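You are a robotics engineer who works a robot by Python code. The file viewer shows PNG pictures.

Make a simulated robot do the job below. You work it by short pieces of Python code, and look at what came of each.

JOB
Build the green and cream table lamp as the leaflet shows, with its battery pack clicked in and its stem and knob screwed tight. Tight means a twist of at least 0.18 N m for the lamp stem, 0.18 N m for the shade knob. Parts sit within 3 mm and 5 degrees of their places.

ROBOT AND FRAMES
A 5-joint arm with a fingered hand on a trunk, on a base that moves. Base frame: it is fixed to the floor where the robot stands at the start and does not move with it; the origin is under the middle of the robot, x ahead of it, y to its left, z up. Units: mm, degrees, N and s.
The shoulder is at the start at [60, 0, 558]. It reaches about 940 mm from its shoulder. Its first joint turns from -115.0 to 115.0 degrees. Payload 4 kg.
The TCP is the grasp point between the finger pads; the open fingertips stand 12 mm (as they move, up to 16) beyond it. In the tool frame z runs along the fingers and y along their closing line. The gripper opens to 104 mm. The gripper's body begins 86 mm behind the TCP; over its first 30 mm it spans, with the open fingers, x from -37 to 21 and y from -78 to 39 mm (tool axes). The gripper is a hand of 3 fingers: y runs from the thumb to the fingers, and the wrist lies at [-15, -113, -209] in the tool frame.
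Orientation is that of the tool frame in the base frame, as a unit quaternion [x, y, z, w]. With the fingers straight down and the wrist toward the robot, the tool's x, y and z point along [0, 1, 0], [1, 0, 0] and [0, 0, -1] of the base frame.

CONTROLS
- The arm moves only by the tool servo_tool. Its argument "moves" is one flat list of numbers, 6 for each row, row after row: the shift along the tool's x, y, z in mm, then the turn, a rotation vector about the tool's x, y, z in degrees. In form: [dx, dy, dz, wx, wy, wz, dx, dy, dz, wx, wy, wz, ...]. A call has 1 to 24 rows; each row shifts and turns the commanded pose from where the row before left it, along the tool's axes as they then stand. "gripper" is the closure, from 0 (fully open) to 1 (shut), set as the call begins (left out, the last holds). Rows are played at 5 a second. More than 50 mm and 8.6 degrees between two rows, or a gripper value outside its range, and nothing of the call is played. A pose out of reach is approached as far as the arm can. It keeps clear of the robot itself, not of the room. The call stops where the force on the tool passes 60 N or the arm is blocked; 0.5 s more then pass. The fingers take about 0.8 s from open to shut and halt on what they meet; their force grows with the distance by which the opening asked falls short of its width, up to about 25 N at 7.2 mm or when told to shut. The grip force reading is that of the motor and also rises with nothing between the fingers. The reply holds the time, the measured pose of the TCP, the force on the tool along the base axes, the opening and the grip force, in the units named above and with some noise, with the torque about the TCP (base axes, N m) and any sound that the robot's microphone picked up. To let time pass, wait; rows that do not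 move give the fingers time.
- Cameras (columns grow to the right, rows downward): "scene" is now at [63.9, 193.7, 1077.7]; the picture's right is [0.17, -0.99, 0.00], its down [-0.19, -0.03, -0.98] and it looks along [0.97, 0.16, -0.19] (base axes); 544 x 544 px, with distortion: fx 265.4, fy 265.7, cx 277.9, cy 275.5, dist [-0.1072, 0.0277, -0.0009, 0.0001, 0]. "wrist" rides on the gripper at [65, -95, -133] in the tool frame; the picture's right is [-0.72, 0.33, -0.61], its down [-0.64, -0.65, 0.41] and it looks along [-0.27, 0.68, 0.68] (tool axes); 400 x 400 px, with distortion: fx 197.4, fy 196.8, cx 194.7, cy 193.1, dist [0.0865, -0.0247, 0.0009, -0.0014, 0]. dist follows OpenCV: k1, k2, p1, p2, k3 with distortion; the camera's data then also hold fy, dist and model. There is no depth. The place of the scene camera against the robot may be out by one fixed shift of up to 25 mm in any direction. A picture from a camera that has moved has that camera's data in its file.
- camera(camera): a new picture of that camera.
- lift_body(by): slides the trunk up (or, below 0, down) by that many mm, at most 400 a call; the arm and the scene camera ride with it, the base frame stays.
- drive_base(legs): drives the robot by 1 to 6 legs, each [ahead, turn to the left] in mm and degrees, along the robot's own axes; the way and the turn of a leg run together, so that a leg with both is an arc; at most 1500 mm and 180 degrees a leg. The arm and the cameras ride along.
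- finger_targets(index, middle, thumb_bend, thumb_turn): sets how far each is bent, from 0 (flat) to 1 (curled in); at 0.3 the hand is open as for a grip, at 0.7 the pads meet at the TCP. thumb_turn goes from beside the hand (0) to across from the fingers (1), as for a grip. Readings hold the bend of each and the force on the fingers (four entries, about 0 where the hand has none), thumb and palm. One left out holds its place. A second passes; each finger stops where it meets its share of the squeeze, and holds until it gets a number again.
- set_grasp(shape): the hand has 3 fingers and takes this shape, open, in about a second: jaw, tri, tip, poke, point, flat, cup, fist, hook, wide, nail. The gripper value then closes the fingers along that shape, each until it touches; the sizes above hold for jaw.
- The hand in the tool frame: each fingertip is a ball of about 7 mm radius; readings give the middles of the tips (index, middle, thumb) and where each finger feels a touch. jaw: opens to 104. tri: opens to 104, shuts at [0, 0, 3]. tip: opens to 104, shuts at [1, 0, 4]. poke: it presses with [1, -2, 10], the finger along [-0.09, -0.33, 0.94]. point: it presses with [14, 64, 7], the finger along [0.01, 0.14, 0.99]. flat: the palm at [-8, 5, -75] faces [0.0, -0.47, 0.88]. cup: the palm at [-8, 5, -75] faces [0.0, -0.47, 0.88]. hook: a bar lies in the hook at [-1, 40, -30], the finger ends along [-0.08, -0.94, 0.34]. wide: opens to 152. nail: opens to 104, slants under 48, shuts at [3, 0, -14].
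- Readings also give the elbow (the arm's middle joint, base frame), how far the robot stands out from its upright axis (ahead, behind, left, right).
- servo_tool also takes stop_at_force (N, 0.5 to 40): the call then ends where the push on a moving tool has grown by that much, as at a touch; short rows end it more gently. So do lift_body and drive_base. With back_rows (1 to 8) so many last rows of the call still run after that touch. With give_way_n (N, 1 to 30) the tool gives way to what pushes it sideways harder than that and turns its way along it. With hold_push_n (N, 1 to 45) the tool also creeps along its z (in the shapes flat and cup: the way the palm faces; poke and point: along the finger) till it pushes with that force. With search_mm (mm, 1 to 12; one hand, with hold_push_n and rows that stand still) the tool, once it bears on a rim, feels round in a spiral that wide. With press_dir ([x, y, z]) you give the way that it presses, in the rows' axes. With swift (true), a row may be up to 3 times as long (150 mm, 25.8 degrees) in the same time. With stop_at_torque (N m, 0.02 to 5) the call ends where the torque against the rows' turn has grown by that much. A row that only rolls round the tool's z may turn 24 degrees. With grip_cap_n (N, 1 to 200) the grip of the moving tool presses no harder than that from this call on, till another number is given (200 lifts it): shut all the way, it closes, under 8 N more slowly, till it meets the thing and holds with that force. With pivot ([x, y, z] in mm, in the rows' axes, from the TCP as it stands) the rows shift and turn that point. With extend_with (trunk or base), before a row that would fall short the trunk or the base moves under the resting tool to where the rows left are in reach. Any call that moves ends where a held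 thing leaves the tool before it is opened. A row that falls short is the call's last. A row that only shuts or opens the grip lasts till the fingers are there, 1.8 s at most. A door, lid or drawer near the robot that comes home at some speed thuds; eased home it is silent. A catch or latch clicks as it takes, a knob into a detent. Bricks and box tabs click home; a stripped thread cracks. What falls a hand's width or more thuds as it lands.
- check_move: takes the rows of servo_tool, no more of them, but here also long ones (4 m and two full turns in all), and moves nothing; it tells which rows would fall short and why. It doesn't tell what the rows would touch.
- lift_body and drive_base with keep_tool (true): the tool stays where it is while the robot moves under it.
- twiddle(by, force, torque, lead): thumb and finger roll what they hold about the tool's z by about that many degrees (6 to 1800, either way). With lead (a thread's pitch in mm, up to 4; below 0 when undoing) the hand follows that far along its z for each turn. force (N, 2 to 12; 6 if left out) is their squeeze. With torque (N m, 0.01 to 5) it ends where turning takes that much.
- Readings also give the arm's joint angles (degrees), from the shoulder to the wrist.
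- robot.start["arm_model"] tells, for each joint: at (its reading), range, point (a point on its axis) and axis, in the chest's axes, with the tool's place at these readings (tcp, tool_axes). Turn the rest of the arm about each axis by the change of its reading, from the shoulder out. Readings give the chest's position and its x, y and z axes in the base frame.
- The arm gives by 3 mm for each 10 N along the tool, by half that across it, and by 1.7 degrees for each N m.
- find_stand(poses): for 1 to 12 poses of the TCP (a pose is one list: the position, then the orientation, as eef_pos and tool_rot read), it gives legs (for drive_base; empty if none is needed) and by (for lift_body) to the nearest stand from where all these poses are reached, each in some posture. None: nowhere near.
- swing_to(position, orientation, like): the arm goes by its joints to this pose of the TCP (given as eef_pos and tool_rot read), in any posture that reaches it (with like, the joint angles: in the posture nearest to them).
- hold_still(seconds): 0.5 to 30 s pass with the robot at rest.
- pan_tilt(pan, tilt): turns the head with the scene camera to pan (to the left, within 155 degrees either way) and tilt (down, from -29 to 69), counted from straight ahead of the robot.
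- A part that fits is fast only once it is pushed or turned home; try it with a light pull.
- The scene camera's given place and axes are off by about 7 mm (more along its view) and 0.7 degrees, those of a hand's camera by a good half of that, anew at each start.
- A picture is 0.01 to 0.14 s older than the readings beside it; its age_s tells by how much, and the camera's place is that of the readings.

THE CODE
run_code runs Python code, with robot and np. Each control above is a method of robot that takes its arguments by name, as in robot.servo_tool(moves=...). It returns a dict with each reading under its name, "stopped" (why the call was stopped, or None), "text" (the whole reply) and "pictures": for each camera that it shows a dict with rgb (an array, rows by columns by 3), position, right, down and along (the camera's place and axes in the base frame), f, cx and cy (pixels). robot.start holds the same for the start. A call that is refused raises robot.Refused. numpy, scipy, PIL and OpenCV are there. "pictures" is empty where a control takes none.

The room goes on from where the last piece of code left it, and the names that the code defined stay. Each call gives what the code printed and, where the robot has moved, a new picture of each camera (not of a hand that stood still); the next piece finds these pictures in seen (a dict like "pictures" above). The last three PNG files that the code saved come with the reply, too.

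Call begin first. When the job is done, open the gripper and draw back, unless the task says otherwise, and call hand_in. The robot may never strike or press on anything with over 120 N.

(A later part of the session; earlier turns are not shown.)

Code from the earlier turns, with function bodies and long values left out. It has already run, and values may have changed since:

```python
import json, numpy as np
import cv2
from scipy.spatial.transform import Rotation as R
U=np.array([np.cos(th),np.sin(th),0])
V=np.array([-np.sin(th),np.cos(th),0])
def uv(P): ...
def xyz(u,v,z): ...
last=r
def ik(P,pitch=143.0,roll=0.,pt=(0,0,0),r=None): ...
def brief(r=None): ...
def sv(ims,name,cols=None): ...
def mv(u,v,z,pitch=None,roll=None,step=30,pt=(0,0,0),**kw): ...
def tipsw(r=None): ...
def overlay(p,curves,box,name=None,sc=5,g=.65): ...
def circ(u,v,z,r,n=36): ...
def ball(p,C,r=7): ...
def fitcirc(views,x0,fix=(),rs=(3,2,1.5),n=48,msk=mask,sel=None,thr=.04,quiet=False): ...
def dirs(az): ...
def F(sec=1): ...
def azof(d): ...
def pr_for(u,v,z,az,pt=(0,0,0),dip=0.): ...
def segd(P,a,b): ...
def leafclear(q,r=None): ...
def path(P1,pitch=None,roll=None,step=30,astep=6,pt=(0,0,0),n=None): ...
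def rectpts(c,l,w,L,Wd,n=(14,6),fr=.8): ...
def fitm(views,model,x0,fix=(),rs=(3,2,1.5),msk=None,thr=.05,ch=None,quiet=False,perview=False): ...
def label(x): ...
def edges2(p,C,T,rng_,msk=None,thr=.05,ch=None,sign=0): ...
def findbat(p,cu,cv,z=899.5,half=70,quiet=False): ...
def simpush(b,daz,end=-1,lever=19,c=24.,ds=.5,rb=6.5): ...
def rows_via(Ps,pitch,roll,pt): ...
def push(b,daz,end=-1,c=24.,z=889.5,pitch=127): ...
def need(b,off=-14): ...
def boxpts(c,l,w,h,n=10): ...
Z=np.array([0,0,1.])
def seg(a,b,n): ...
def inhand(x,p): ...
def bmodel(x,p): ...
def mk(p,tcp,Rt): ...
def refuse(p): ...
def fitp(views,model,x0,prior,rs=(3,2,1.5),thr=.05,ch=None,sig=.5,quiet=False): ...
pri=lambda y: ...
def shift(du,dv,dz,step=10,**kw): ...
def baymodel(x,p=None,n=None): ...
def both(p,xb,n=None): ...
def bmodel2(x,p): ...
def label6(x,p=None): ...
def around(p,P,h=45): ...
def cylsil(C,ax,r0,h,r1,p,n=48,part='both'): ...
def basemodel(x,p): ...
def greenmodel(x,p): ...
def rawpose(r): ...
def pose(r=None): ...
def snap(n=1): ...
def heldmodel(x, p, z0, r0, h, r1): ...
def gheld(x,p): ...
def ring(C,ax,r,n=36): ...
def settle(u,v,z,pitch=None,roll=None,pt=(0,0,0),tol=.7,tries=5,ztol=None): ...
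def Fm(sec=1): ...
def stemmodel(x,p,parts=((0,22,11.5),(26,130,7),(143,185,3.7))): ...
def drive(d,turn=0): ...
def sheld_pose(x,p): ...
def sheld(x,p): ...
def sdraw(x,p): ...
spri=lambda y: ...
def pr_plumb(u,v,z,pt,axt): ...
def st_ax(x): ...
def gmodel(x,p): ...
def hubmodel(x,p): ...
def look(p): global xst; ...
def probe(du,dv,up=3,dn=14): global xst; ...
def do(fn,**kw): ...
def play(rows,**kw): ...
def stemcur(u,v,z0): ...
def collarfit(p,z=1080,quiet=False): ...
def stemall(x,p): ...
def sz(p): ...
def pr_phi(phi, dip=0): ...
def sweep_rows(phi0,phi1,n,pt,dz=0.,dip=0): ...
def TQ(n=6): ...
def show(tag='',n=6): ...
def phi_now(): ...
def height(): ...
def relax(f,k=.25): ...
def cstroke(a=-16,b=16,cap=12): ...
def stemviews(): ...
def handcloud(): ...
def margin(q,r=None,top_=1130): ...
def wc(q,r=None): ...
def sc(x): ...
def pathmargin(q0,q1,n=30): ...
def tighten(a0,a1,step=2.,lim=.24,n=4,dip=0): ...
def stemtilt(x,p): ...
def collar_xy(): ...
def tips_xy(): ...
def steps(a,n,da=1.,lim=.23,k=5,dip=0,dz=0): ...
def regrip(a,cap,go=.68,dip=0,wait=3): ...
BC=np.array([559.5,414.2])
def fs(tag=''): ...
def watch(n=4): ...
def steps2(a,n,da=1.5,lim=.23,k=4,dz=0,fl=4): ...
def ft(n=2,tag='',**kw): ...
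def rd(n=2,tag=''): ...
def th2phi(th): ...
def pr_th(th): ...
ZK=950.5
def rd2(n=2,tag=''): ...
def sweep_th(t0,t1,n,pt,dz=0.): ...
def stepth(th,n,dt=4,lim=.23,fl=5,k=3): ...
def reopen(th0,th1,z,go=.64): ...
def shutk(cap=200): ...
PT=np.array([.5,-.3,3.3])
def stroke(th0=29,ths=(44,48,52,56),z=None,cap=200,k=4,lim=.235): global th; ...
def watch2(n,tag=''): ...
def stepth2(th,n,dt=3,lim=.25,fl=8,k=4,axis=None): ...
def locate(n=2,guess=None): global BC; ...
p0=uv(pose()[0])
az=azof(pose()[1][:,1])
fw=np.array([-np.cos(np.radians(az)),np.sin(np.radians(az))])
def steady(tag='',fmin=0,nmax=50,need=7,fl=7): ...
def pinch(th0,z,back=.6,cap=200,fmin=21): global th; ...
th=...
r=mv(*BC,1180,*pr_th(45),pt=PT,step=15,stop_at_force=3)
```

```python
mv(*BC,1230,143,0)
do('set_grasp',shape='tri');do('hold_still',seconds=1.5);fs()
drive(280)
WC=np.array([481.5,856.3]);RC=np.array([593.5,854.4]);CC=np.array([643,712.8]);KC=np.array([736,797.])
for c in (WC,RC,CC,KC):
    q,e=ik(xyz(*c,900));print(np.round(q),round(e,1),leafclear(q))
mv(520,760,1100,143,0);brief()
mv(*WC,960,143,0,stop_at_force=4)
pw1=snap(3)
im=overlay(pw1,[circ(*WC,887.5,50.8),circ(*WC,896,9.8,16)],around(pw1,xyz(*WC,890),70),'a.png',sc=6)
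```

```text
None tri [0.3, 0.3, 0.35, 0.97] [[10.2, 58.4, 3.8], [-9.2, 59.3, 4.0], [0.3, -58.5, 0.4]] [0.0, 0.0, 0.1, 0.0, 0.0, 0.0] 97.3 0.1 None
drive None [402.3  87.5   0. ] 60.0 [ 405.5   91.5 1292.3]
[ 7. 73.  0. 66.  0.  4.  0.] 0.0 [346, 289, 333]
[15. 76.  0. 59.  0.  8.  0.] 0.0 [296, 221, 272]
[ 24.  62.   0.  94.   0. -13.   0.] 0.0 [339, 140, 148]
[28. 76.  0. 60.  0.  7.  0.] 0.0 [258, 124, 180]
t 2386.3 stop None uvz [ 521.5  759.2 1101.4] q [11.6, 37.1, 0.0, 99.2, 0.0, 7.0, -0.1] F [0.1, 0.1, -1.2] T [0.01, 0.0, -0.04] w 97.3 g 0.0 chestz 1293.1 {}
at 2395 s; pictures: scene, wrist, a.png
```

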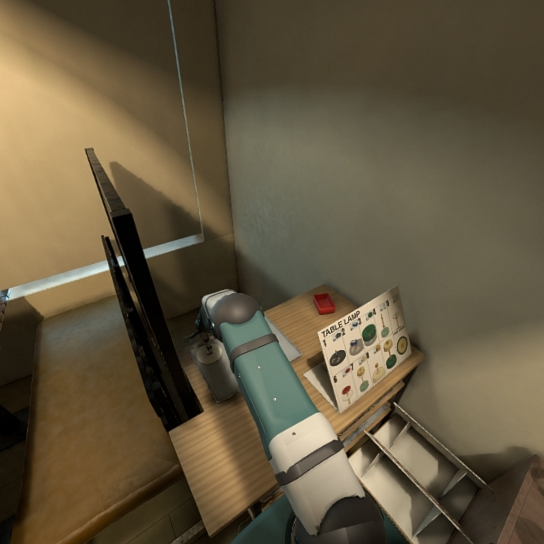

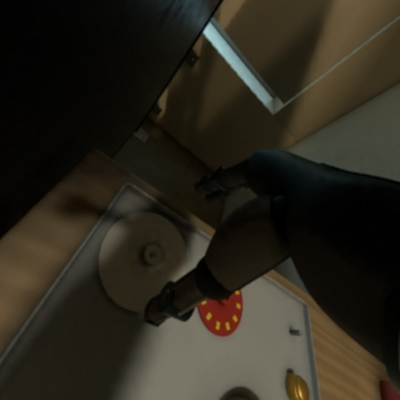

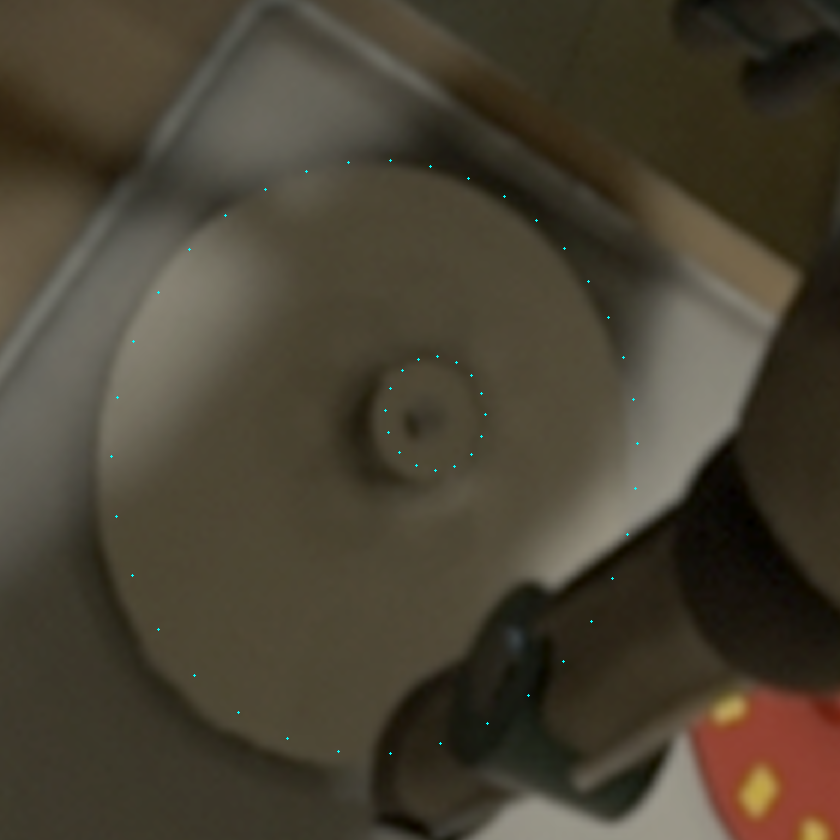

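```python
play([0]*12,gripper=.45)
VW=[]
for (u,v,z,t) in [(520,800,935,0),(560,830,925,0),(480,780,925,0),(530,860,935,-25),(560,790,925,-30)]:
    mv(u,v,z,*(pr_th(t) if t else (143,0)),stop_at_force=4);VW.append(snap(3))
ims=[overlay(p,[],around(p,xyz(*WC,890),40),sc=5,g=.55) for p in VW]
ims2=[overlay(p,[],around(p,xyz(*RC,890),40),sc=5,g=.55) for p in VW]
sv(ims,'a.png',3);sv(ims2,'b.png',3)
```

```text
at 2420 s; pictures: scene, wrist, a.png, b.png
```

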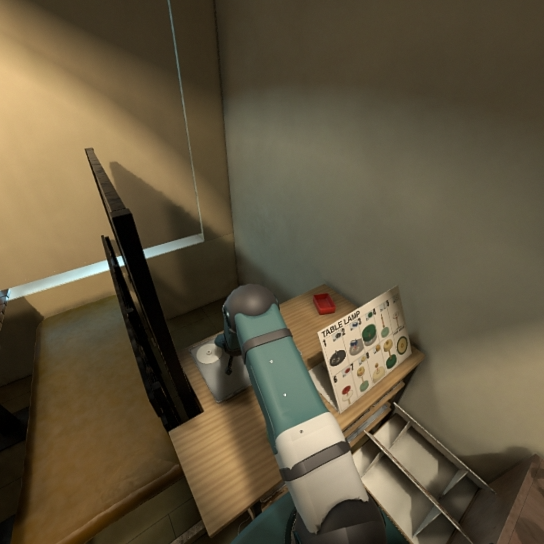

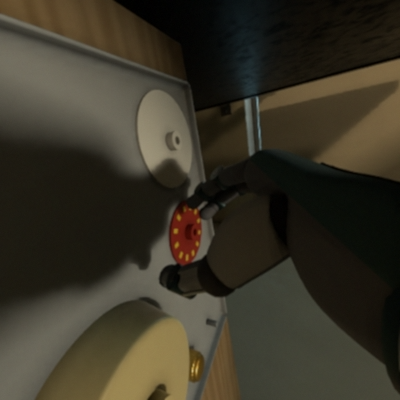

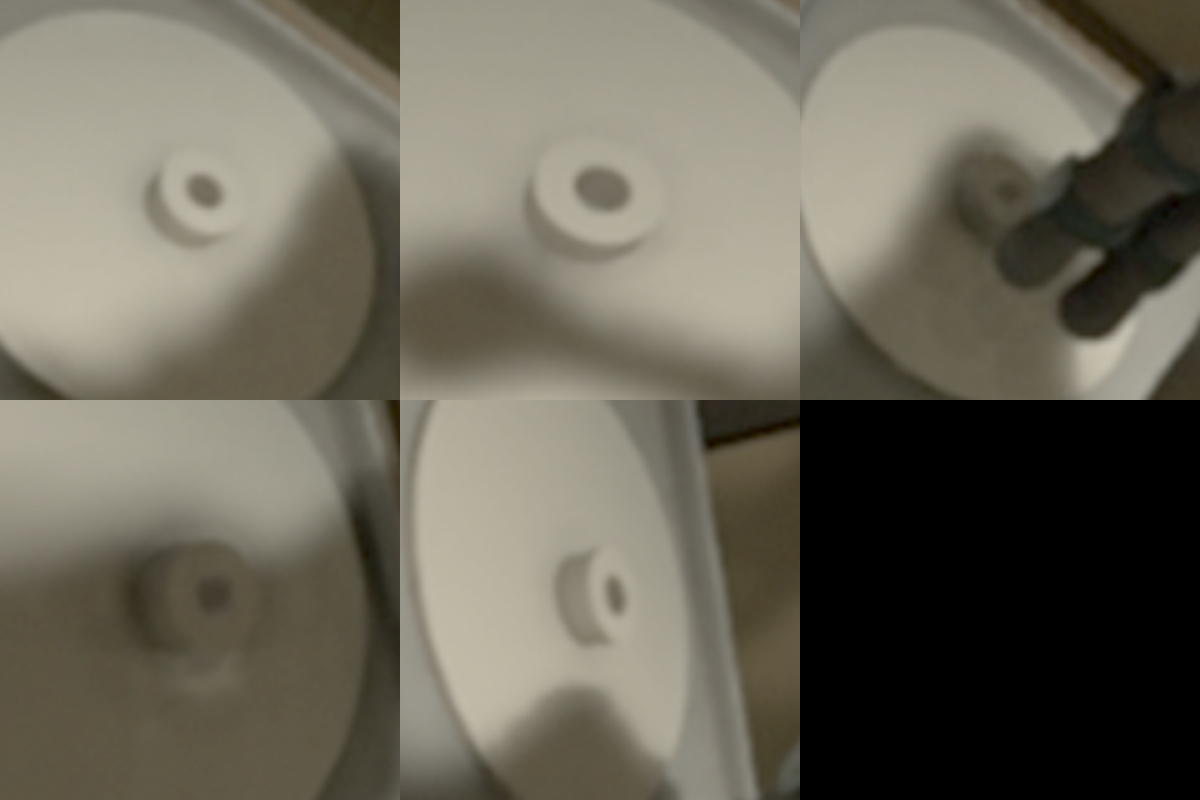

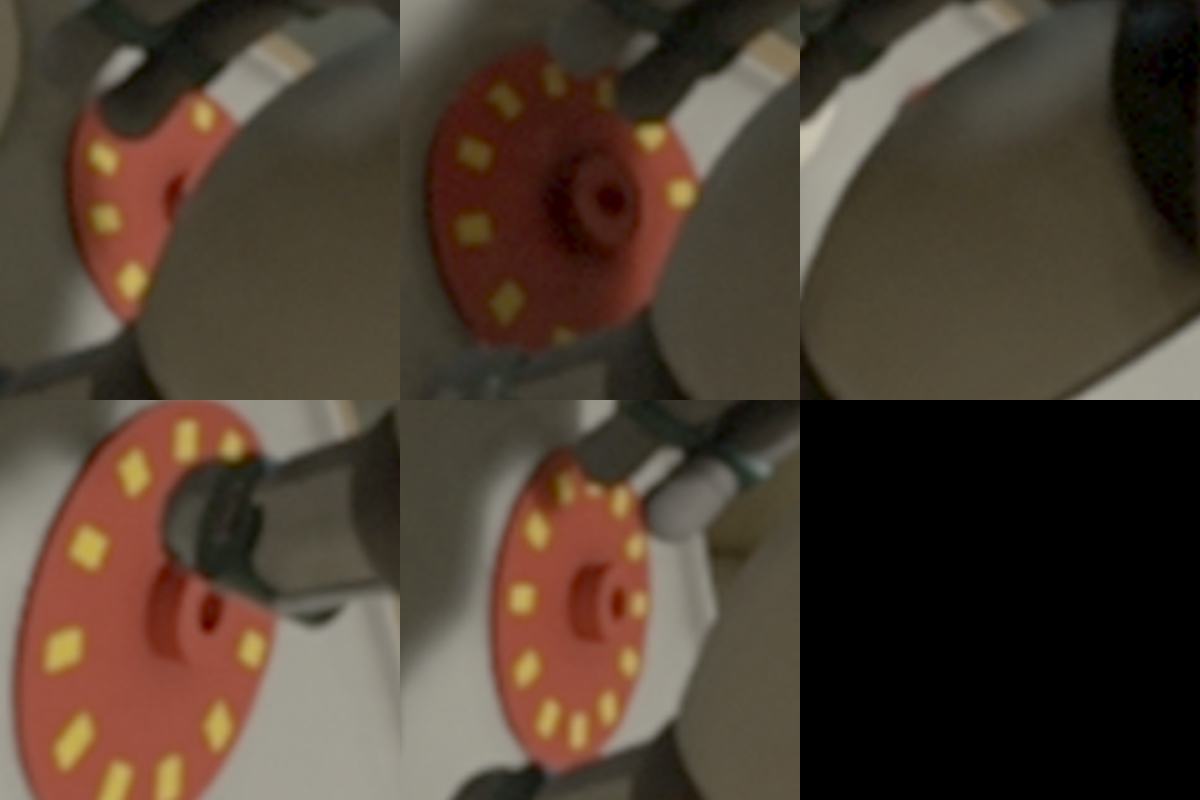

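```python
mv(520,810,970,143,0,stop_at_force=4)
vs=[VW[0],VW[1],VW[4]]
d=fitcirc(vs,(*WC,887,50.8),msk=None,rs=(4,3,2,1.5))
h=fitcirc(vs,(*WC,896,4.2),msk=None,rs=(3,2,1.5),n=24)
def hubm(x,p):
    P,T=cylsil(xyz(x[0],x[1],x[2]),Z,x[4],x[3]-x[2],x[4],p,32)
    C=xyz(x[0],x[1],x[3]);a=np.linspace(0,2*np.pi,24,endpoint=False);D=np.outer(np.cos(a),U)+np.outer(np.sin(a),V);Tt=np.cross(Z,D)
    return np.vstack([P,C+x[4]*D,C+x[5]*D]),np.vstack([T,Tt,Tt])
xw=fitm(vs,hubm,[h[0],h[1],887,h[2],9.8,h[3]],perview=True,rs=(2,1.5,1),thr=.03)
xw1=fitm([VW[4]],hubm,xw,fix=(3,),perview=True,rs=(2,1.5,1),thr=.03)
xr=fitm([VW[1],VW[4]],hubm,[*RC,886,896,9.8,4],perview=True,rs=(3,2,1.5,1),thr=.03)
xr1=fitm([VW[4]],hubm,xr,fix=(3,),perview=True,rs=(2,1.5,1),thr=.03)
sv([overlay(p,[hubm(xw,p)[0]],around(p,xyz(*WC,890),20),sc=10,g=.55) for p in vs]+[overlay(p,[hubm(xr,p)[0]],around(p,xyz(*RC,890),20),sc=10,g=.55) for p in (VW[1],VW[3],VW[4])],'a.png',3)
```

```text
[481.  855.6 885.7  51.2] n 143 mad 0.14
[480.8 855.4 894.9   4.2] n 72 mad 0.14
[480.8 855.2 885.9 894.9   9.9   4.2] n 228 mad 0.15
[481.1 855.5 885.7 894.9   9.9   4.1] n 73 mad 0.1
[593.1 852.4 886.3 895.1  10.    4. ] n 111 mad 0.23
[593.4 852.3 885.9 895.1   9.5   4. ] n 53 mad 0.11
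at 2423 s; pictures: scene, wrist, a.png
```

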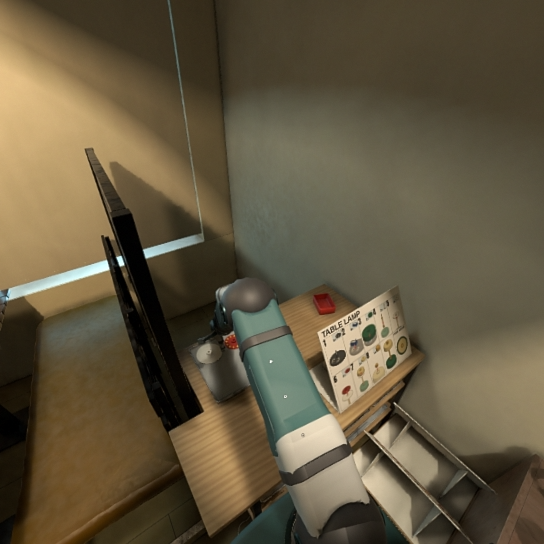

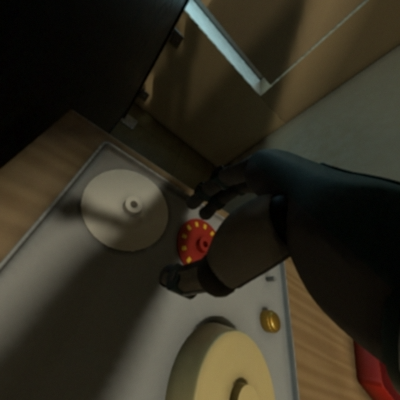

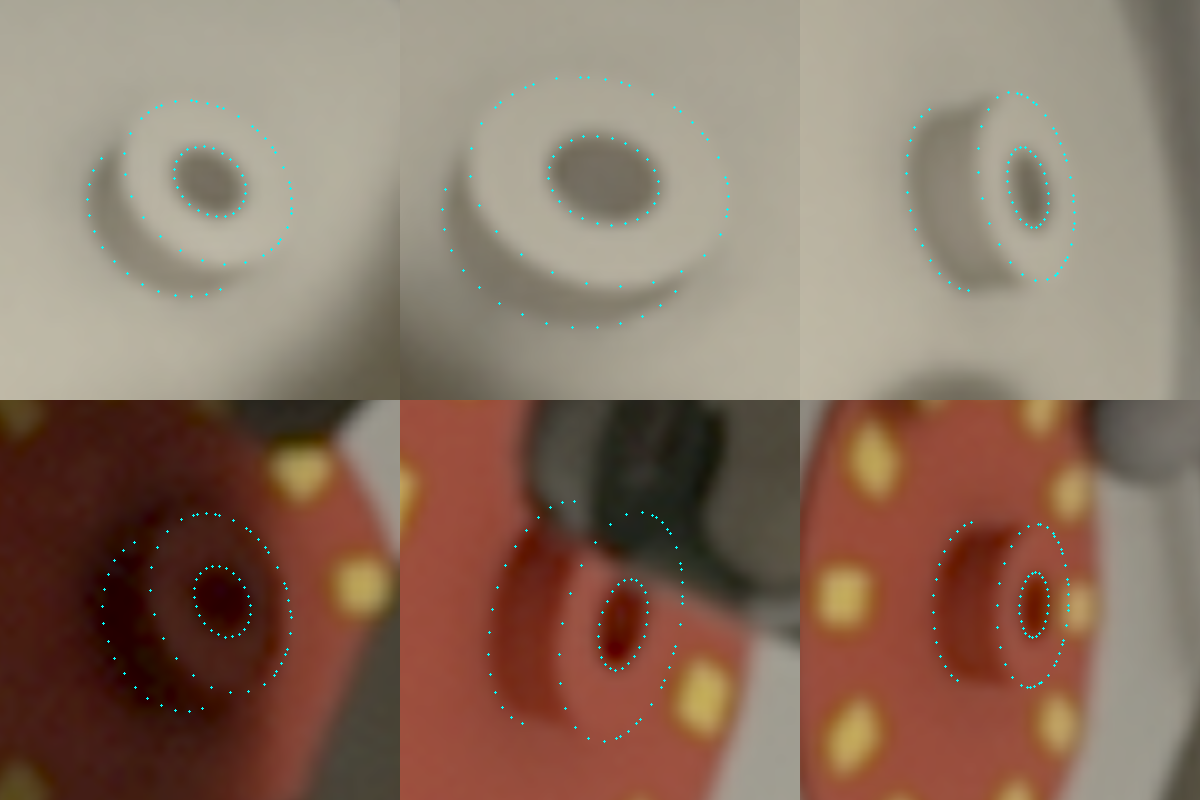

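```python
WC=np.array([480.9,855.3]);RC=np.array([593.2,852.4]);PS=np.array([-.3,.8,3.5])
play([0]*18,gripper=.72,grip_cap_n=7);fs()
mv(*WC,925,143,0,pt=PS,stop_at_force=3);print(settle(*WC,905,143,0,pt=PS,tol=.5))
p=snap(3);x=fitm([p],hubm,xw,fix=(2,3,4,5),perview=True,rs=(2,1.5,1),thr=.03)
overlay(p,[hubm(xw,p)[0]]+[ball(p,p['tcp']+p['Rt']@np.array(t)) for t in p['tips']],around(p,xyz(*WC,895),50),'a.png',sc=8,g=.5)
f0=Fm(1)
for i in range(16):
    r=shift(0,0,-1.5 if i<4 else -.8);r=do('hold_still',seconds=.5);f=uv(np.array(r['mean force']))
    print(np.round(uv(pose()[0]),1),np.round(f,1),r['finger forces'],r.get('touch'))
    if f[2]>1.5: break
print(np.round(tipsw(),1))
```

```text
None tri [0.58, 0.59, 0.58, 1.0] [[9.5, 21.6, 3.5], [-8.9, 21.4, 4.0], [0.5, -23.1, 3.1]] [0.0, 0.0, 0.0, 0.0, 0.0, 0.0] 30.0 0.1 None
[480.1 855.9 904.8]
[480.4 854.7 885.9 894.9   9.9   4.2] n 37 mad 0.26
  uvz [480.8 856.8 906.9] Fuv [ 0.  -0.  -0.1] Tuv [ 0.02  0.03 -0.02] ff [0.1, 0.0, 0.1, 0.0, 0.0, 0.1] w 29.9
[479.4 854.8 907.5] [-0.3  0.2  0.1] [0.0, 0.0, 0.0, 0.0, 0.0, 0.0] None
[479.4 854.4 906.2] [-0.  -0.1 -0.2] [0.1, 0.0, 0.0, 0.1, 0.1, 0.0] None
[480.9 855.2 904. ] [-0.1  0.1  0.2] [0.0, 0.1, 0.0, 0.0, 0.0, 0.0] None
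[480.6 855.7 903.2] [-0.2  0.1 -0.1] [0.0, 0.1, 0.0, 0.0, 0.1, 0.0] None
[480.7 855.3 902.1] [ 0.1  0.  -0.2] [0.0, 0.1, 0.1, 0.0, 0.0, 0.0] None
[480.6 854.9 901.7] [-0.4 -0.2  0.2] [0.0, 0.0, 0.0, 0.0, 0.0, 0.1] None
[480.5 854.5 900.1] [ 0.1 -0.1  0.5] [0.1, 0.1, 0.0, 0.0, 0.1, 0.0] None
[480.7 855.2 900.1] [ 0.  -0.3  0.5] [0.5, 0.0, 0.0, 0.0, 0.1, 0.0] [[12.3, 21.6, 12.3], None, None]
[480.8 855.2 899.7] [-0.3  0.3  2.1] [1.5, 0.0, 0.1, 0.0, 0.9, 0.1] [[11.3, 22.2, 12.1], None, [3.8, -25.7, 12.3]]
[[474.7 877.3 896. ]
 [492.1 876.4 895.6]
 [477.3 832.4 896.6]]
at 2441 s; pictures: scene, wrist, a.png
```

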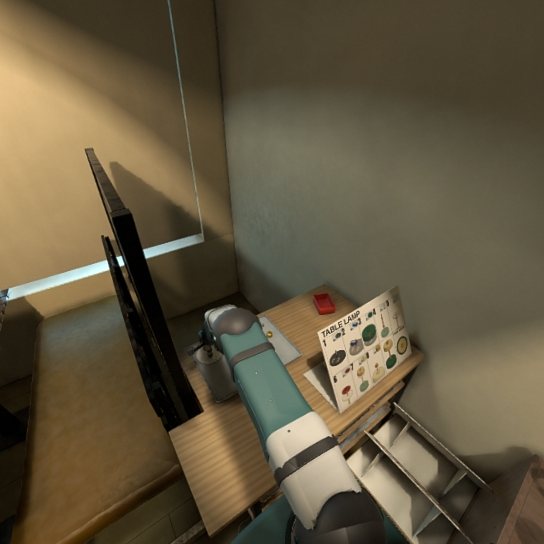

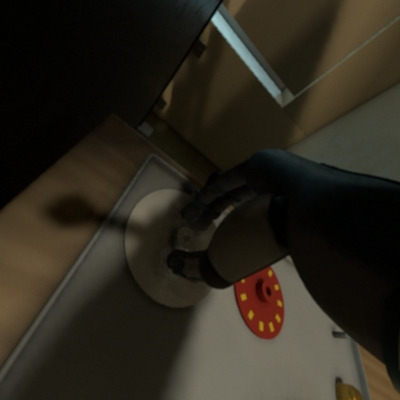

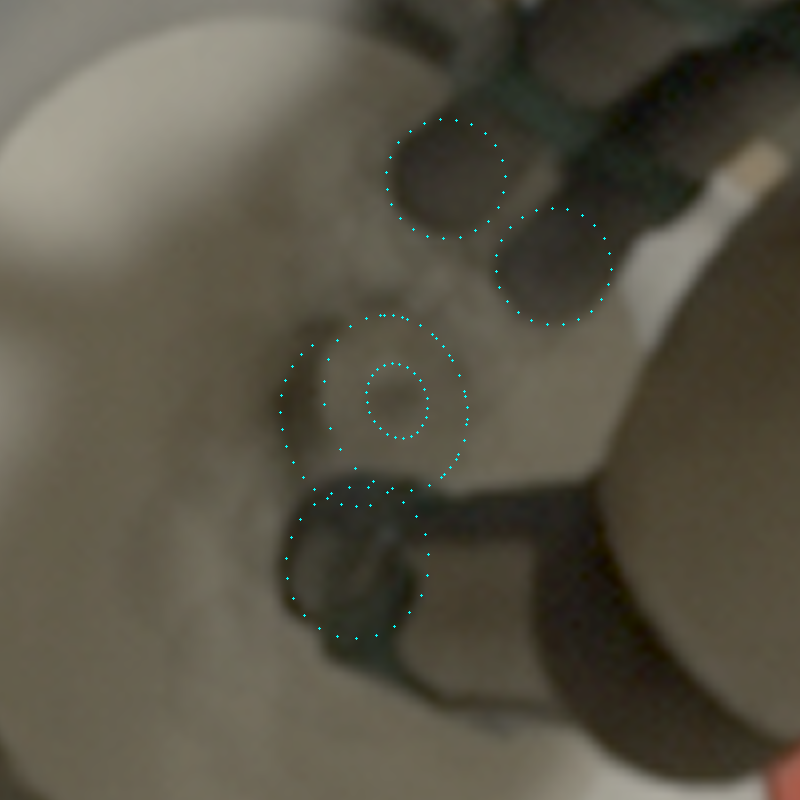

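```python
play([0]*54,gripper=1,grip_cap_n=7);fs('shut')
def watch3(n,tag=''):
    L=[]
    for i in range(n):
        do('hold_still',seconds=.5);L.append('/'.join(str(last['finger forces'][k]) for k in (0,1,4)))
    print(tag,' '.join(L),'w',last['width'],'F',last['mean force'],last.get('touch'))
watch3(8)
shift(0,0,3,step=1.5);watch3(4,'up3');fs()
shift(0,0,4,step=2);watch3(4,'up7');fs()
p=snap(3)
overlay(p,[circ(*WC,885.8,51.1),circ(*WC,892,51.1)]+[ball(p,p['tcp']+p['Rt']@np.array(t)) for t in p['tips']],around(p,xyz(*WC,895),75),'a.png',sc=6,g=.5)
```

```text
shut None tri [0.67, 0.66, 0.64, 1.0] [[8.2, 11.2, 4.9], [-8.0, 12.2, 4.4], [1.0, -15.0, 3.3]] [3.9, 4.0, 0.0, 0.1, 9.4, 0.0] 12.7 6.6 [[6.6, 8.3, 5.9], [-6.7, 8.4, 4.9], [0.8, -12.1, 5.8]]
 3.8/3.9/9.4 3.7/4.0/9.4 3.8/3.8/9.3 3.8/4.0/9.2 3.8/4.1/9.3 3.7/3.8/9.3 3.8/3.9/9.3 3.9/4.1/9.3 w 12.7 F [0.06, 1.1, 2.7] [[5.3, 8.0, 4.7], [-7.4, 8.0, 5.0], [0.3, -11.9, 4.1]]
up3 2.2/2.9/4.8 2.1/2.8/4.8 2.2/2.9/4.8 1.5/3.2/4.6 w 11.6 F [-0.22, 0.01, -0.57] [[6.8, 6.3, 4.4], [-6.7, 7.9, 4.4], [-0.7, -9.7, 3.1]]
 None tri [0.66, 0.66, 0.65, 1.0] [[9.1, 12.1, 4.3], [-9.3, 13.7, 3.7], [0.0, -15.5, 2.3]] [1.5, 3.2, 0.0, 0.0, 4.6, 0.1] 11.6 5.2 [[6.8, 6.3, 4.4], [-6.7, 7.9, 4.4], [-0.7, -9.7, 3.1]]
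up7 2.2/3.6/5.2 2.1/3.5/5.2 2.0/3.4/5.2 2.2/3.4/5.2 w 11.3 F [0.28, -0.01, -0.57] [[5.2, 7.3, 3.6], [-7.0, 7.9, 4.4], [-1.1, -9.4, 2.7]]
 None tri [0.66, 0.66, 0.65, 1.0] [[9.1, 12.1, 4.3], [-9.3, 13.7, 3.7], [0.0, -15.5, 2.3]] [2.2, 3.4, 0.0, 0.0, 5.2, 0.0] 11.3 6.3 [[5.2, 7.3, 3.6], [-7.0, 7.9, 4.4], [-1.1, -9.4, 2.7]]
at 2454 s; pictures: scene, wrist, a.png
```

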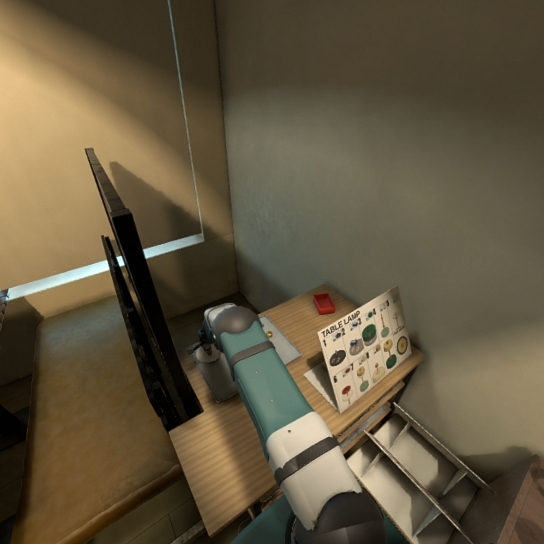

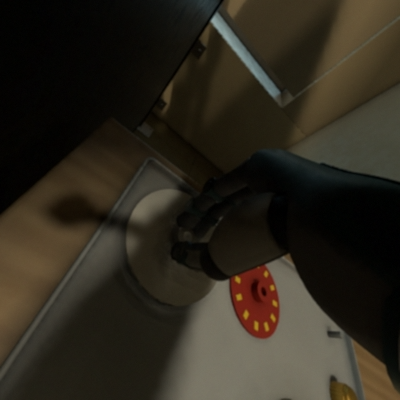

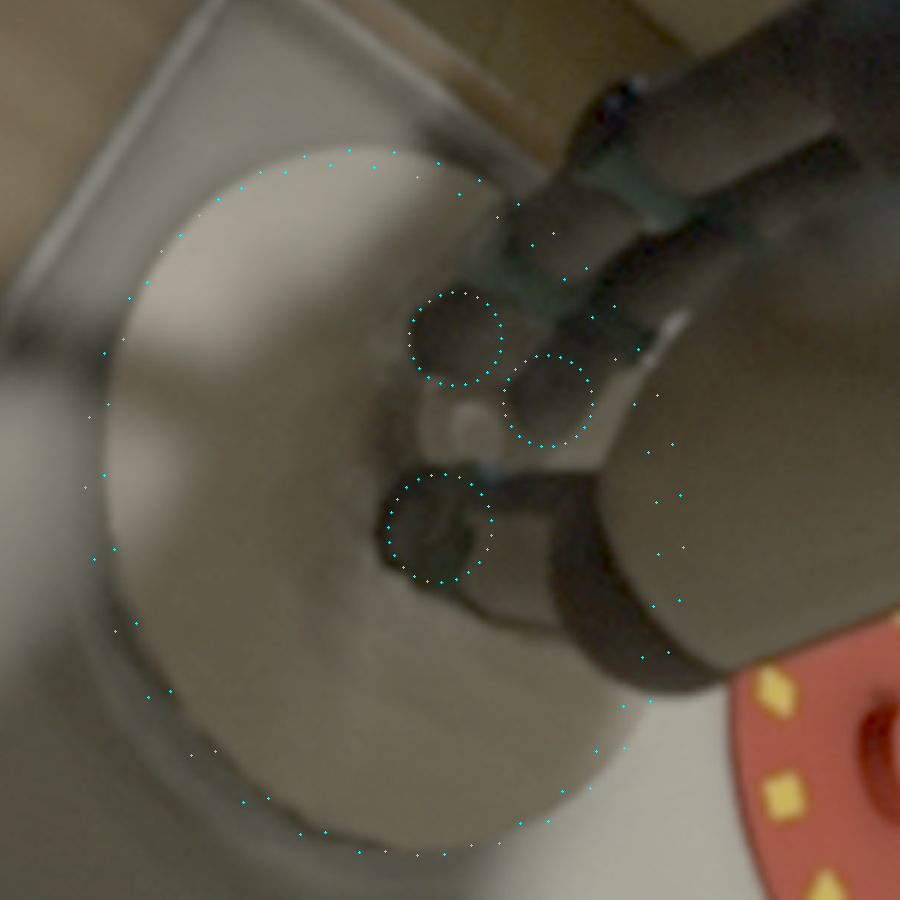

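```python
def held2(x,p,h=9.,R_=51.2,rh=4.15):
    ax=p['Rt']@R.from_rotvec(np.radians([x[3],x[4],0])).as_matrix()@np.array([0,0,-1.])
    t=p['tcp']+p['Rt']@np.array(x[:3]);P1=ring(t-h*ax,ax,R_,60);P2=ring(t,ax,rh,20);P=np.vstack([P1,P2])
    T=np.vstack([np.cross(ax,P1-(t-h*ax)),np.cross(ax,P2-t)]);T/=np.linalg.norm(T,axis=1)[:,None]
    return P,T
def handmask(p):
    m=np.ones((400,400),np.uint8)
    cv2.fillPoly(m,[np.array([(174,218),(183,203),(205,180),(250,148),(400,160),(400,400),(360,380),(300,300),(285,262),(225,285),(200,280),(168,262),(168,243),(190,238),(200,232),(190,230),(180,228)])],0)
    return m>0
mask5=handmask(p)
shift(0,0,8,step=4);watch3(8,'up15')
HS=[]
for i in range(3):
    p=snap(3);HS.append(p);x=fitm([p],held2,[0,0,3.5,0,0],msk=mask5,perview=True,rs=(4,3,2,1.5),thr=.03)
    shift(6*(-1)**i,-10,0,step=12);watch3(2)
xh=fitm(HS,held2,x,msk=mask5,perview=True,rs=(2,1.5),thr=.03)
overlay(p,[held2(xh,p)[0]],(110,170,260,320),'a.png',sc=6,g=.5)
```

```text
up15 2.2/3.5/5.2 2.1/3.5/5.1 2.1/3.5/5.1 2.1/3.5/5.3 2.1/3.6/5.2 2.1/3.5/5.2 2.1/3.4/5.3 2.0/3.5/5.2 w 11.3 F [-0.13, 0.16, -0.6] [[5.9, 6.7, 3.7], [-6.6, 7.8, 3.8], [-0.3, -10.1, 3.1]]
[-0.7  0.8  5.1 -1.2 -1.2] n 49 mad 0.2
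 2.2/3.5/5.2 2.1/3.5/5.2 w 11.3 F [-0.37, 0.1, -0.61] [[5.4, 6.8, 4.0], [-7.4, 8.4, 4.2], [-0.7, -10.2, 2.7]]
[-0.6  0.8  5.2 -1.2 -1.3] n 51 mad 0.18
 2.0/3.6/5.2 2.1/3.5/5.2 w 11.3 F [-0.18, 0.07, -0.65] [[6.0, 7.1, 4.1], [-7.9, 7.3, 4.3], [-1.1, -10.3, 2.8]]
[-0.7  0.7  5.3 -1.3 -1.1] n 47 mad 0.16
 2.7/3.2/5.3 1.6/2.7/4.0 w 10.6 F [0.02, -0.12, -0.07] [[5.8, 6.9, 4.1], [-7.5, 8.4, 3.6], [-2.3, -10.2, 4.5]]
[-0.7  0.8  5.2 -1.2 -1.2] n 147 mad 0.18
at 2465 s; pictures: scene, wrist, a.png
```

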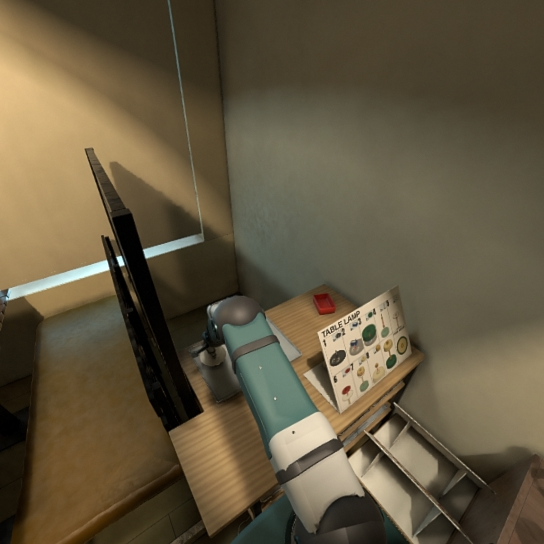

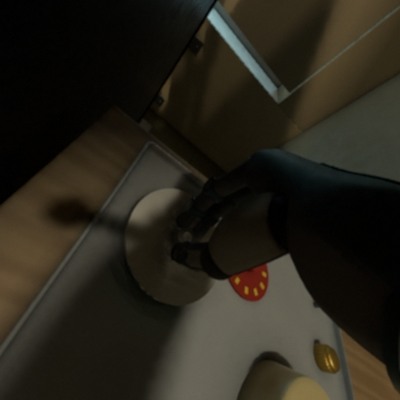

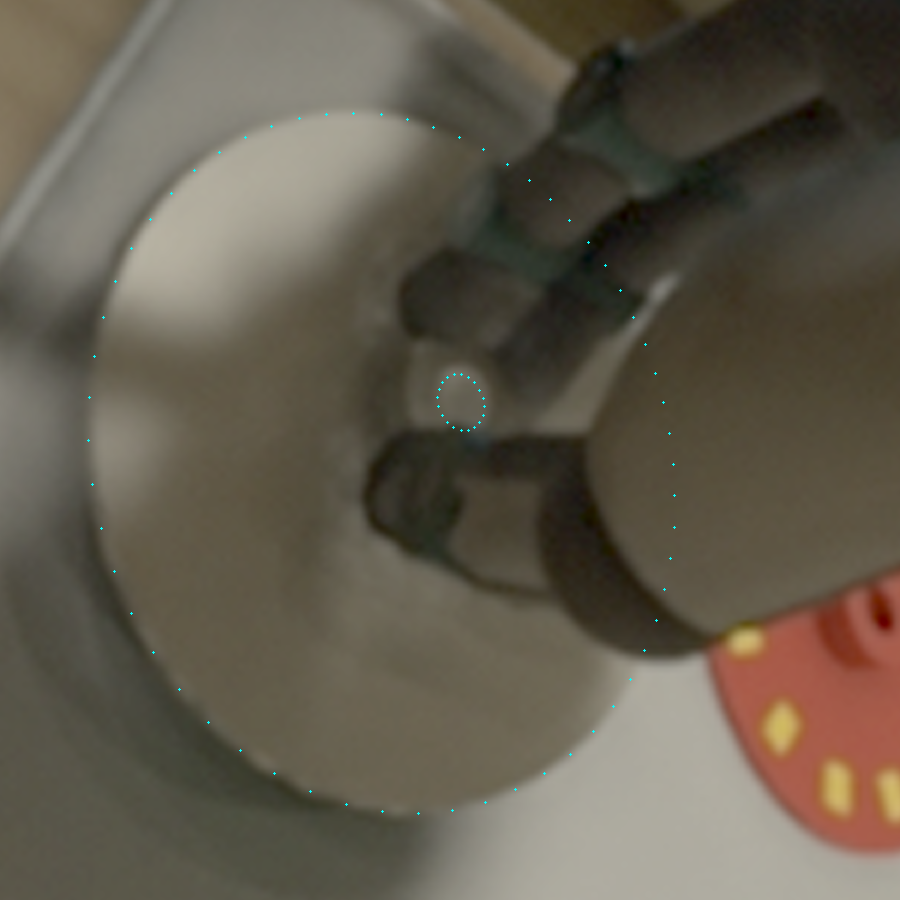

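```python
for i in range(4):
    watch3(8);p=snap(2);x=fitm([p],held2,xh,msk=mask5,perview=True,rs=(5,3,2,1.5),thr=.03);print(last['fingertips'],np.round(uv(p['tcp']),1))
```

```text
2.2/3.2/4.8 2.3/3.4/4.7 2.3/3.3/4.8 2.2/3.3/4.8 2.2/3.3/4.8 2.2/3.3/4.9 2.3/3.2/4.8 2.3/3.2/4.8 w 11.0 F [-0.03, 0.47, -0.79] [[5.5, 6.4, 3.2], [-6.8, 7.2, 3.5], [-1.0, -10.5, 3.8]]
[-0.7  0.8  5.2 -2.5 -1.2] n 52 mad 0.17
[[8.3, 10.5, 4.1], [-9.3, 13.7, 3.7], [-0.2, -15.0, 3.2]] [486.3 825.8 913.9]
 2.1/3.3/4.8 2.2/3.3/4.9 2.5/3.0/4.9 2.5/3.0/4.8 2.5/3.1/4.7 2.5/3.0/4.8 2.4/3.0/4.8 2.5/3.0/4.8 w 10.8 F [0.15, 0.02, -0.24] [[5.9, 7.0, 3.4], [-6.9, 7.9, 4.4], [-0.6, -10.6, 3.7]]
[-0.7  0.8  5.3 -2.5 -0.3] n 51 mad 0.13
[[8.3, 10.5, 4.1], [-9.3, 13.7, 3.7], [-0.2, -15.0, 3.2]] [486.3 825.8 913.9]
 2.7/2.6/4.6 2.8/2.6/4.6 2.7/2.6/4.6 2.2/2.8/4.6 2.2/2.8/4.7 2.2/2.9/4.7 2.2/2.7/4.7 2.2/2.8/4.7 w 11.6 F [0.48, 0.1, -0.52] [[7.0, 6.8, 3.4], [-5.6, 7.8, 3.5], [-0.8, -9.4, 4.3]]
[-0.3  0.9  5.3 -2.1 -0.6] n 50 mad 0.19
[[8.5, 11.3, 3.7], [-9.3, 13.7, 3.7], [1.3, -15.2, 2.9]] [486.3 825.8 913.9]
 2.2/2.7/4.7 2.2/2.7/4.6 2.1/2.8/4.7 2.2/2.7/4.7 2.1/2.9/4.6 1.6/3.0/4.3 2.1/3.3/5.0 2.2/3.2/5.0 w 12.9 F [-0.14, 0.08, -0.87] [[5.7, 7.5, 4.1], [-5.6, 8.4, 4.2], [-2.6, -10.0, 2.9]]
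[-0.4  0.7  4.9 -2.3 -1.1] n 53 mad 0.13
[[8.5, 11.3, 3.7], [-9.3, 13.7, 3.7], [-0.4, -15.9, 3.2]] [486.3 825.8 914. ]
at 2484 s; pictures: scene, wrist
```

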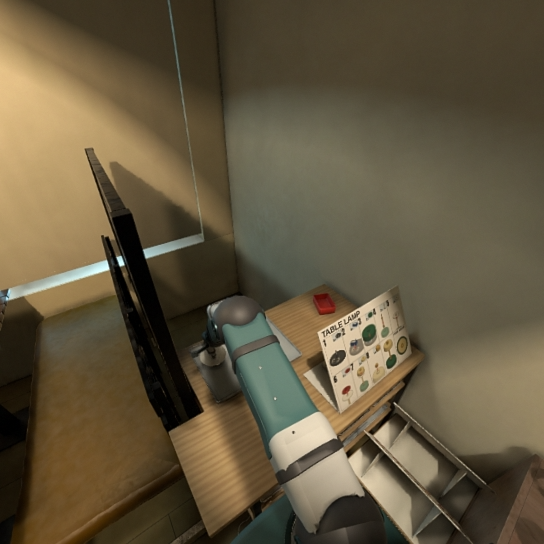

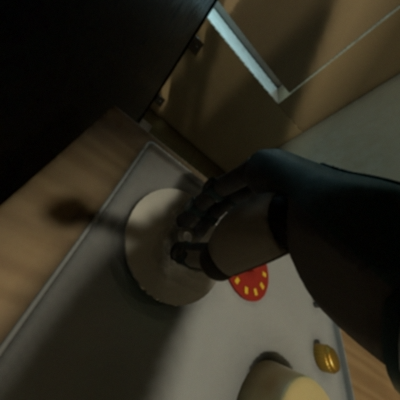

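```python
def lostcheck():
    assert last['width']>6 and last['finger forces'][4]>1,('lost?',last['width'],last['finger forces'])
r=mv(486,800,1165,143,0,step=20);lostcheck()
drive(-160);lostcheck()
r=mv(BC[0]+75,BC[1]+55,1165,143,0,step=20);lostcheck();brief()
p=snap(3);x=fitm([p],held2,xh,msk=mask5,perview=True,rs=(4,3,2,1.5),thr=.03)
overlay(p,[held2(x,p)[0]]+stemcur(*BC,937),(0,100,300,400),'a.png',sc=3,g=.6)
```

```text
drive None [403.7 -71.5   0. ] 60.3 [ 402.7  -67.2 1293.4]
t 2491.4 stop None uvz [ 626.9  482.9 1165.3] q [25.5, 19.7, 0.0, 115.3, 0.0, 8.3, 0.2] F [-0.8, -1.2, 0.0] T [0.01, 0.0, -0.02] w 12.0 g 5.2 chestz 1292.8 {}
[-0.3  0.7  4.4 -2.3 -0.7] n 52 mad 0.21
at 2492 s; pictures: scene, wrist, a.png
```

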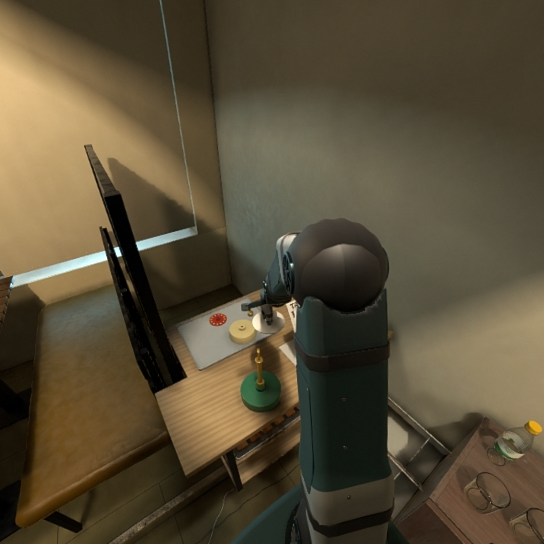

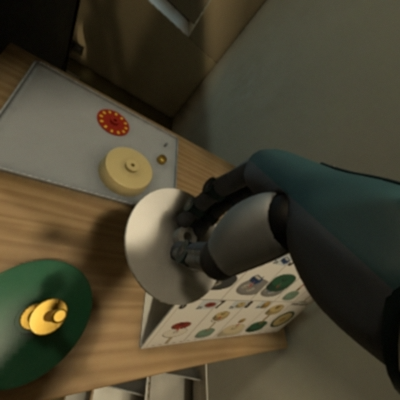

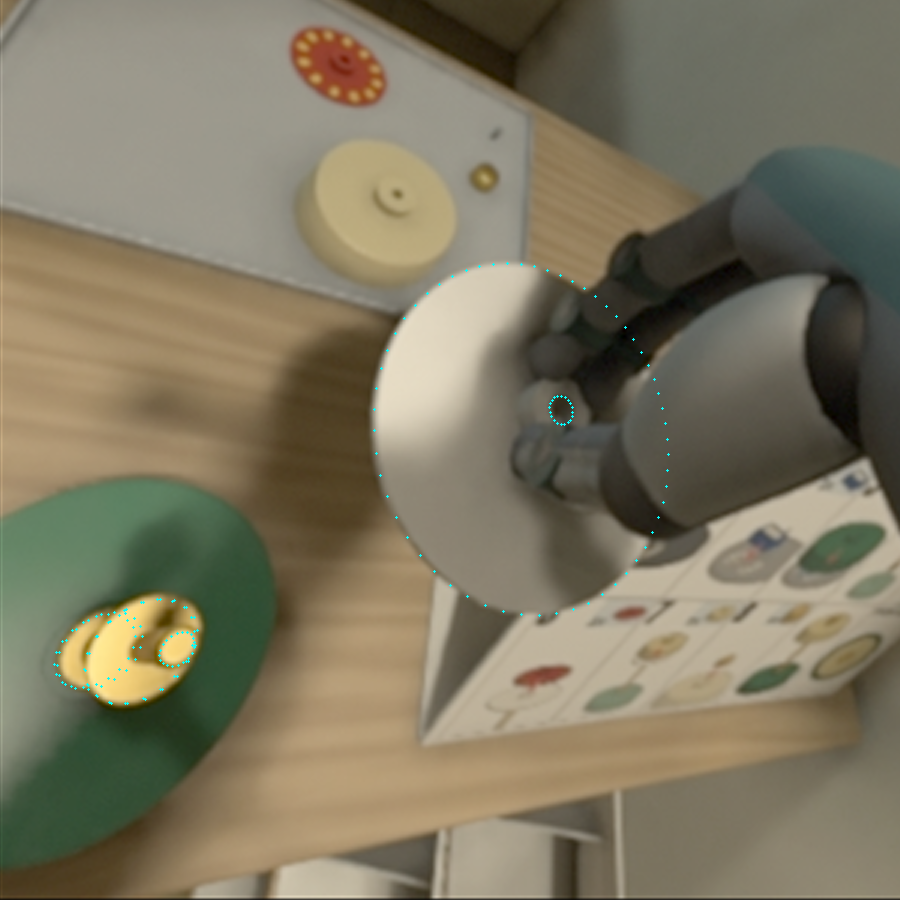

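```python
def rodm(x,p,zc=None):
    a=np.linspace(0,2*np.pi,16,endpoint=False);D=np.outer(np.cos(a),U)+np.outer(np.sin(a),V);Tt=np.cross(Z,D)
    P1,T1=cylsil(xyz(x[0],x[1],x[2]-4),Z,11.3,4,11.3,p,24)
    P2,T2=stemmodel([x[0],x[1],x[3]-188,0,0],p,((150,187,3.1),))
    P3=xyz(x[0],x[1],x[3])+3.0*D
    return np.vstack([P1,P2,P3]),np.vstack([T1,T2,Tt])
RV=[]
for du,dv,z in [(54,36,1150),(30,58,1152),(66,8,1152)]:
    mv(BC[0]+du,BC[1]+dv,z,143,0,step=15,stop_at_force=3);p=snap(2);RV.append(p)
    fitm([p],rodm,[*BC,1076,1125],fix=(2,3),perview=True,rs=(3,2,1.5))
xs=fitm(RV,rodm,[*BC,1076,1125],perview=True,rs=(3,2,1.5))
xh=fitm(RV,held2,x,msk=mask5,perview=True,rs=(3,2,1.5),thr=.03)
sv([overlay(p,[rodm(xs,p)[0]],around(p,xyz(*BC,1100),35),sc=6) for p in RV],'a.png')
```

```text
[ 552.1  429.1 1076.  1125. ] n 44 mad 0.35
[ 551.4  428.1 1076.  1125. ] n 37 mad 0.52
[ 552.2  428.5 1076.  1125. ] n 43 mad 0.42
[ 552.1  428.8 1077.5 1124.2] n 118 mad 0.42
[-0.3  1.1  4.5 -1.7 -0.8] n 150 mad 0.17
at 2500 s; pictures: scene, wrist, a.png
```

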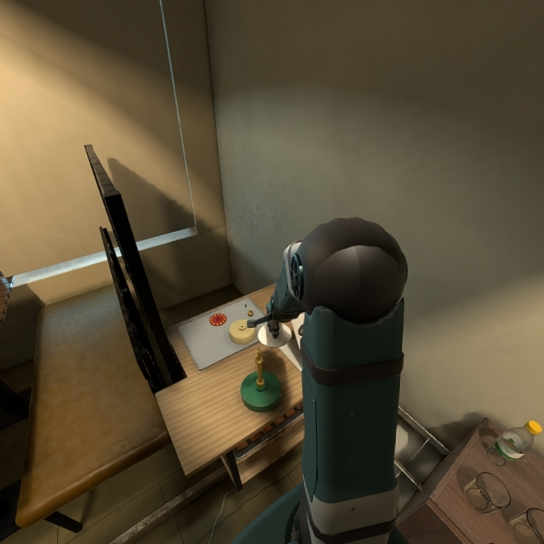

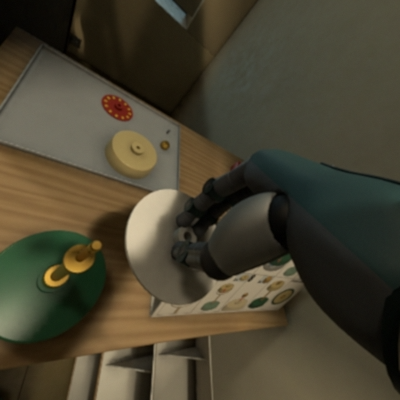

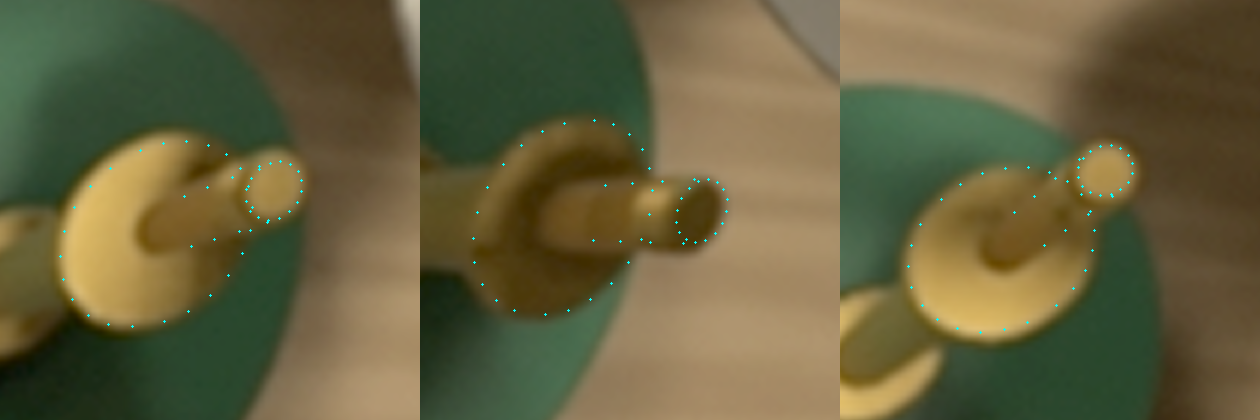

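```python
SC=np.array([552.0,428.7])
def bore(xh,L):
    ax=R.from_rotvec(np.radians([xh[3],xh[4],0])).as_matrix()@np.array([0,0,1.]);return np.array(xh[:3])+L*ax,ax
pb,axt=bore(xh,12);prp=pr_plumb(*SC,1128,pb,axt);print(pb,prp)
mv(*SC,1134,*prp,pt=pb,step=15,stop_at_force=2.5);print(settle(*SC,1128,*prp,pt=pb,tol=.4,tries=7));lostcheck()
def where(pt,n=3):
    L=[]
    for i in range(n):
        do('hold_still',seconds=.5);p,Rm=pose();L.append(np.r_[uv(p+Rm@pt),uv(np.array(last['mean force']))])
    m=np.mean(L,0);return m[:3],m[3:]
def descend(pt,n,dz=-1.,fz=1.2,fl=2.0,k=1,f0=-.6):
    for i in range(n):
        shift(0,0,dz);w,f=where(pt,k);print(np.round(w,1),np.round(f,1),[last['finger forces'][j] for j in (0,1,4)])
        if f[2]-f0>fz or np.hypot(*f[:2])>fl: break
    return w,f
print(where(pb))
w,f=descend(pb,10)
```

```text
[-0.50974934  1.42218174 16.50810893] [144.71086991   1.4210548 ]
[ 551.8  428.2 1127.6]
(array([ 551.80810138,  428.20823097, 1127.54561165]), array([ 0.07026351, -0.00273556, -0.2       ]))
[ 551.7  428.3 1126.5] [-0.1 -0.  -0.8] [3.3, 3.9, 6.4]
[ 551.3  428.7 1125.4] [-0.4 -0.2  0.2] [3.2, 3.8, 6.3]
[ 551.7  429.  1125.3] [ 0.1  0.1 -0.3] [3.2, 4.4, 6.2]
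[ 551.7  428.9 1123.5] [ 0.1 -0.4 -0.3] [2.9, 4.3, 6.3]
[ 551.5  428.9 1122.1] [-0.1  0.2 -0.2] [3.3, 4.2, 6.3]
[ 551.9  428.9 1122.4] [ 0.3 -0.4 -0.1] [3.4, 4.2, 6.4]
[ 551.7  428.7 1121. ] [ 0.8  0.4 -0.6] [2.9, 4.8, 6.4]
[ 551.7  428.  1119.8] [ 0.   0.2 -0.5] [2.8, 4.9, 6.3]
[ 551.6  428.4 1118.7] [-0.2 -0.  -0.4] [2.5, 5.1, 6.5]
[ 551.7  429.2 1117.9] [ 0.1 -0.5 -0.2] [2.5, 5.2, 6.4]
at 2519 s; pictures: scene, wrist
```

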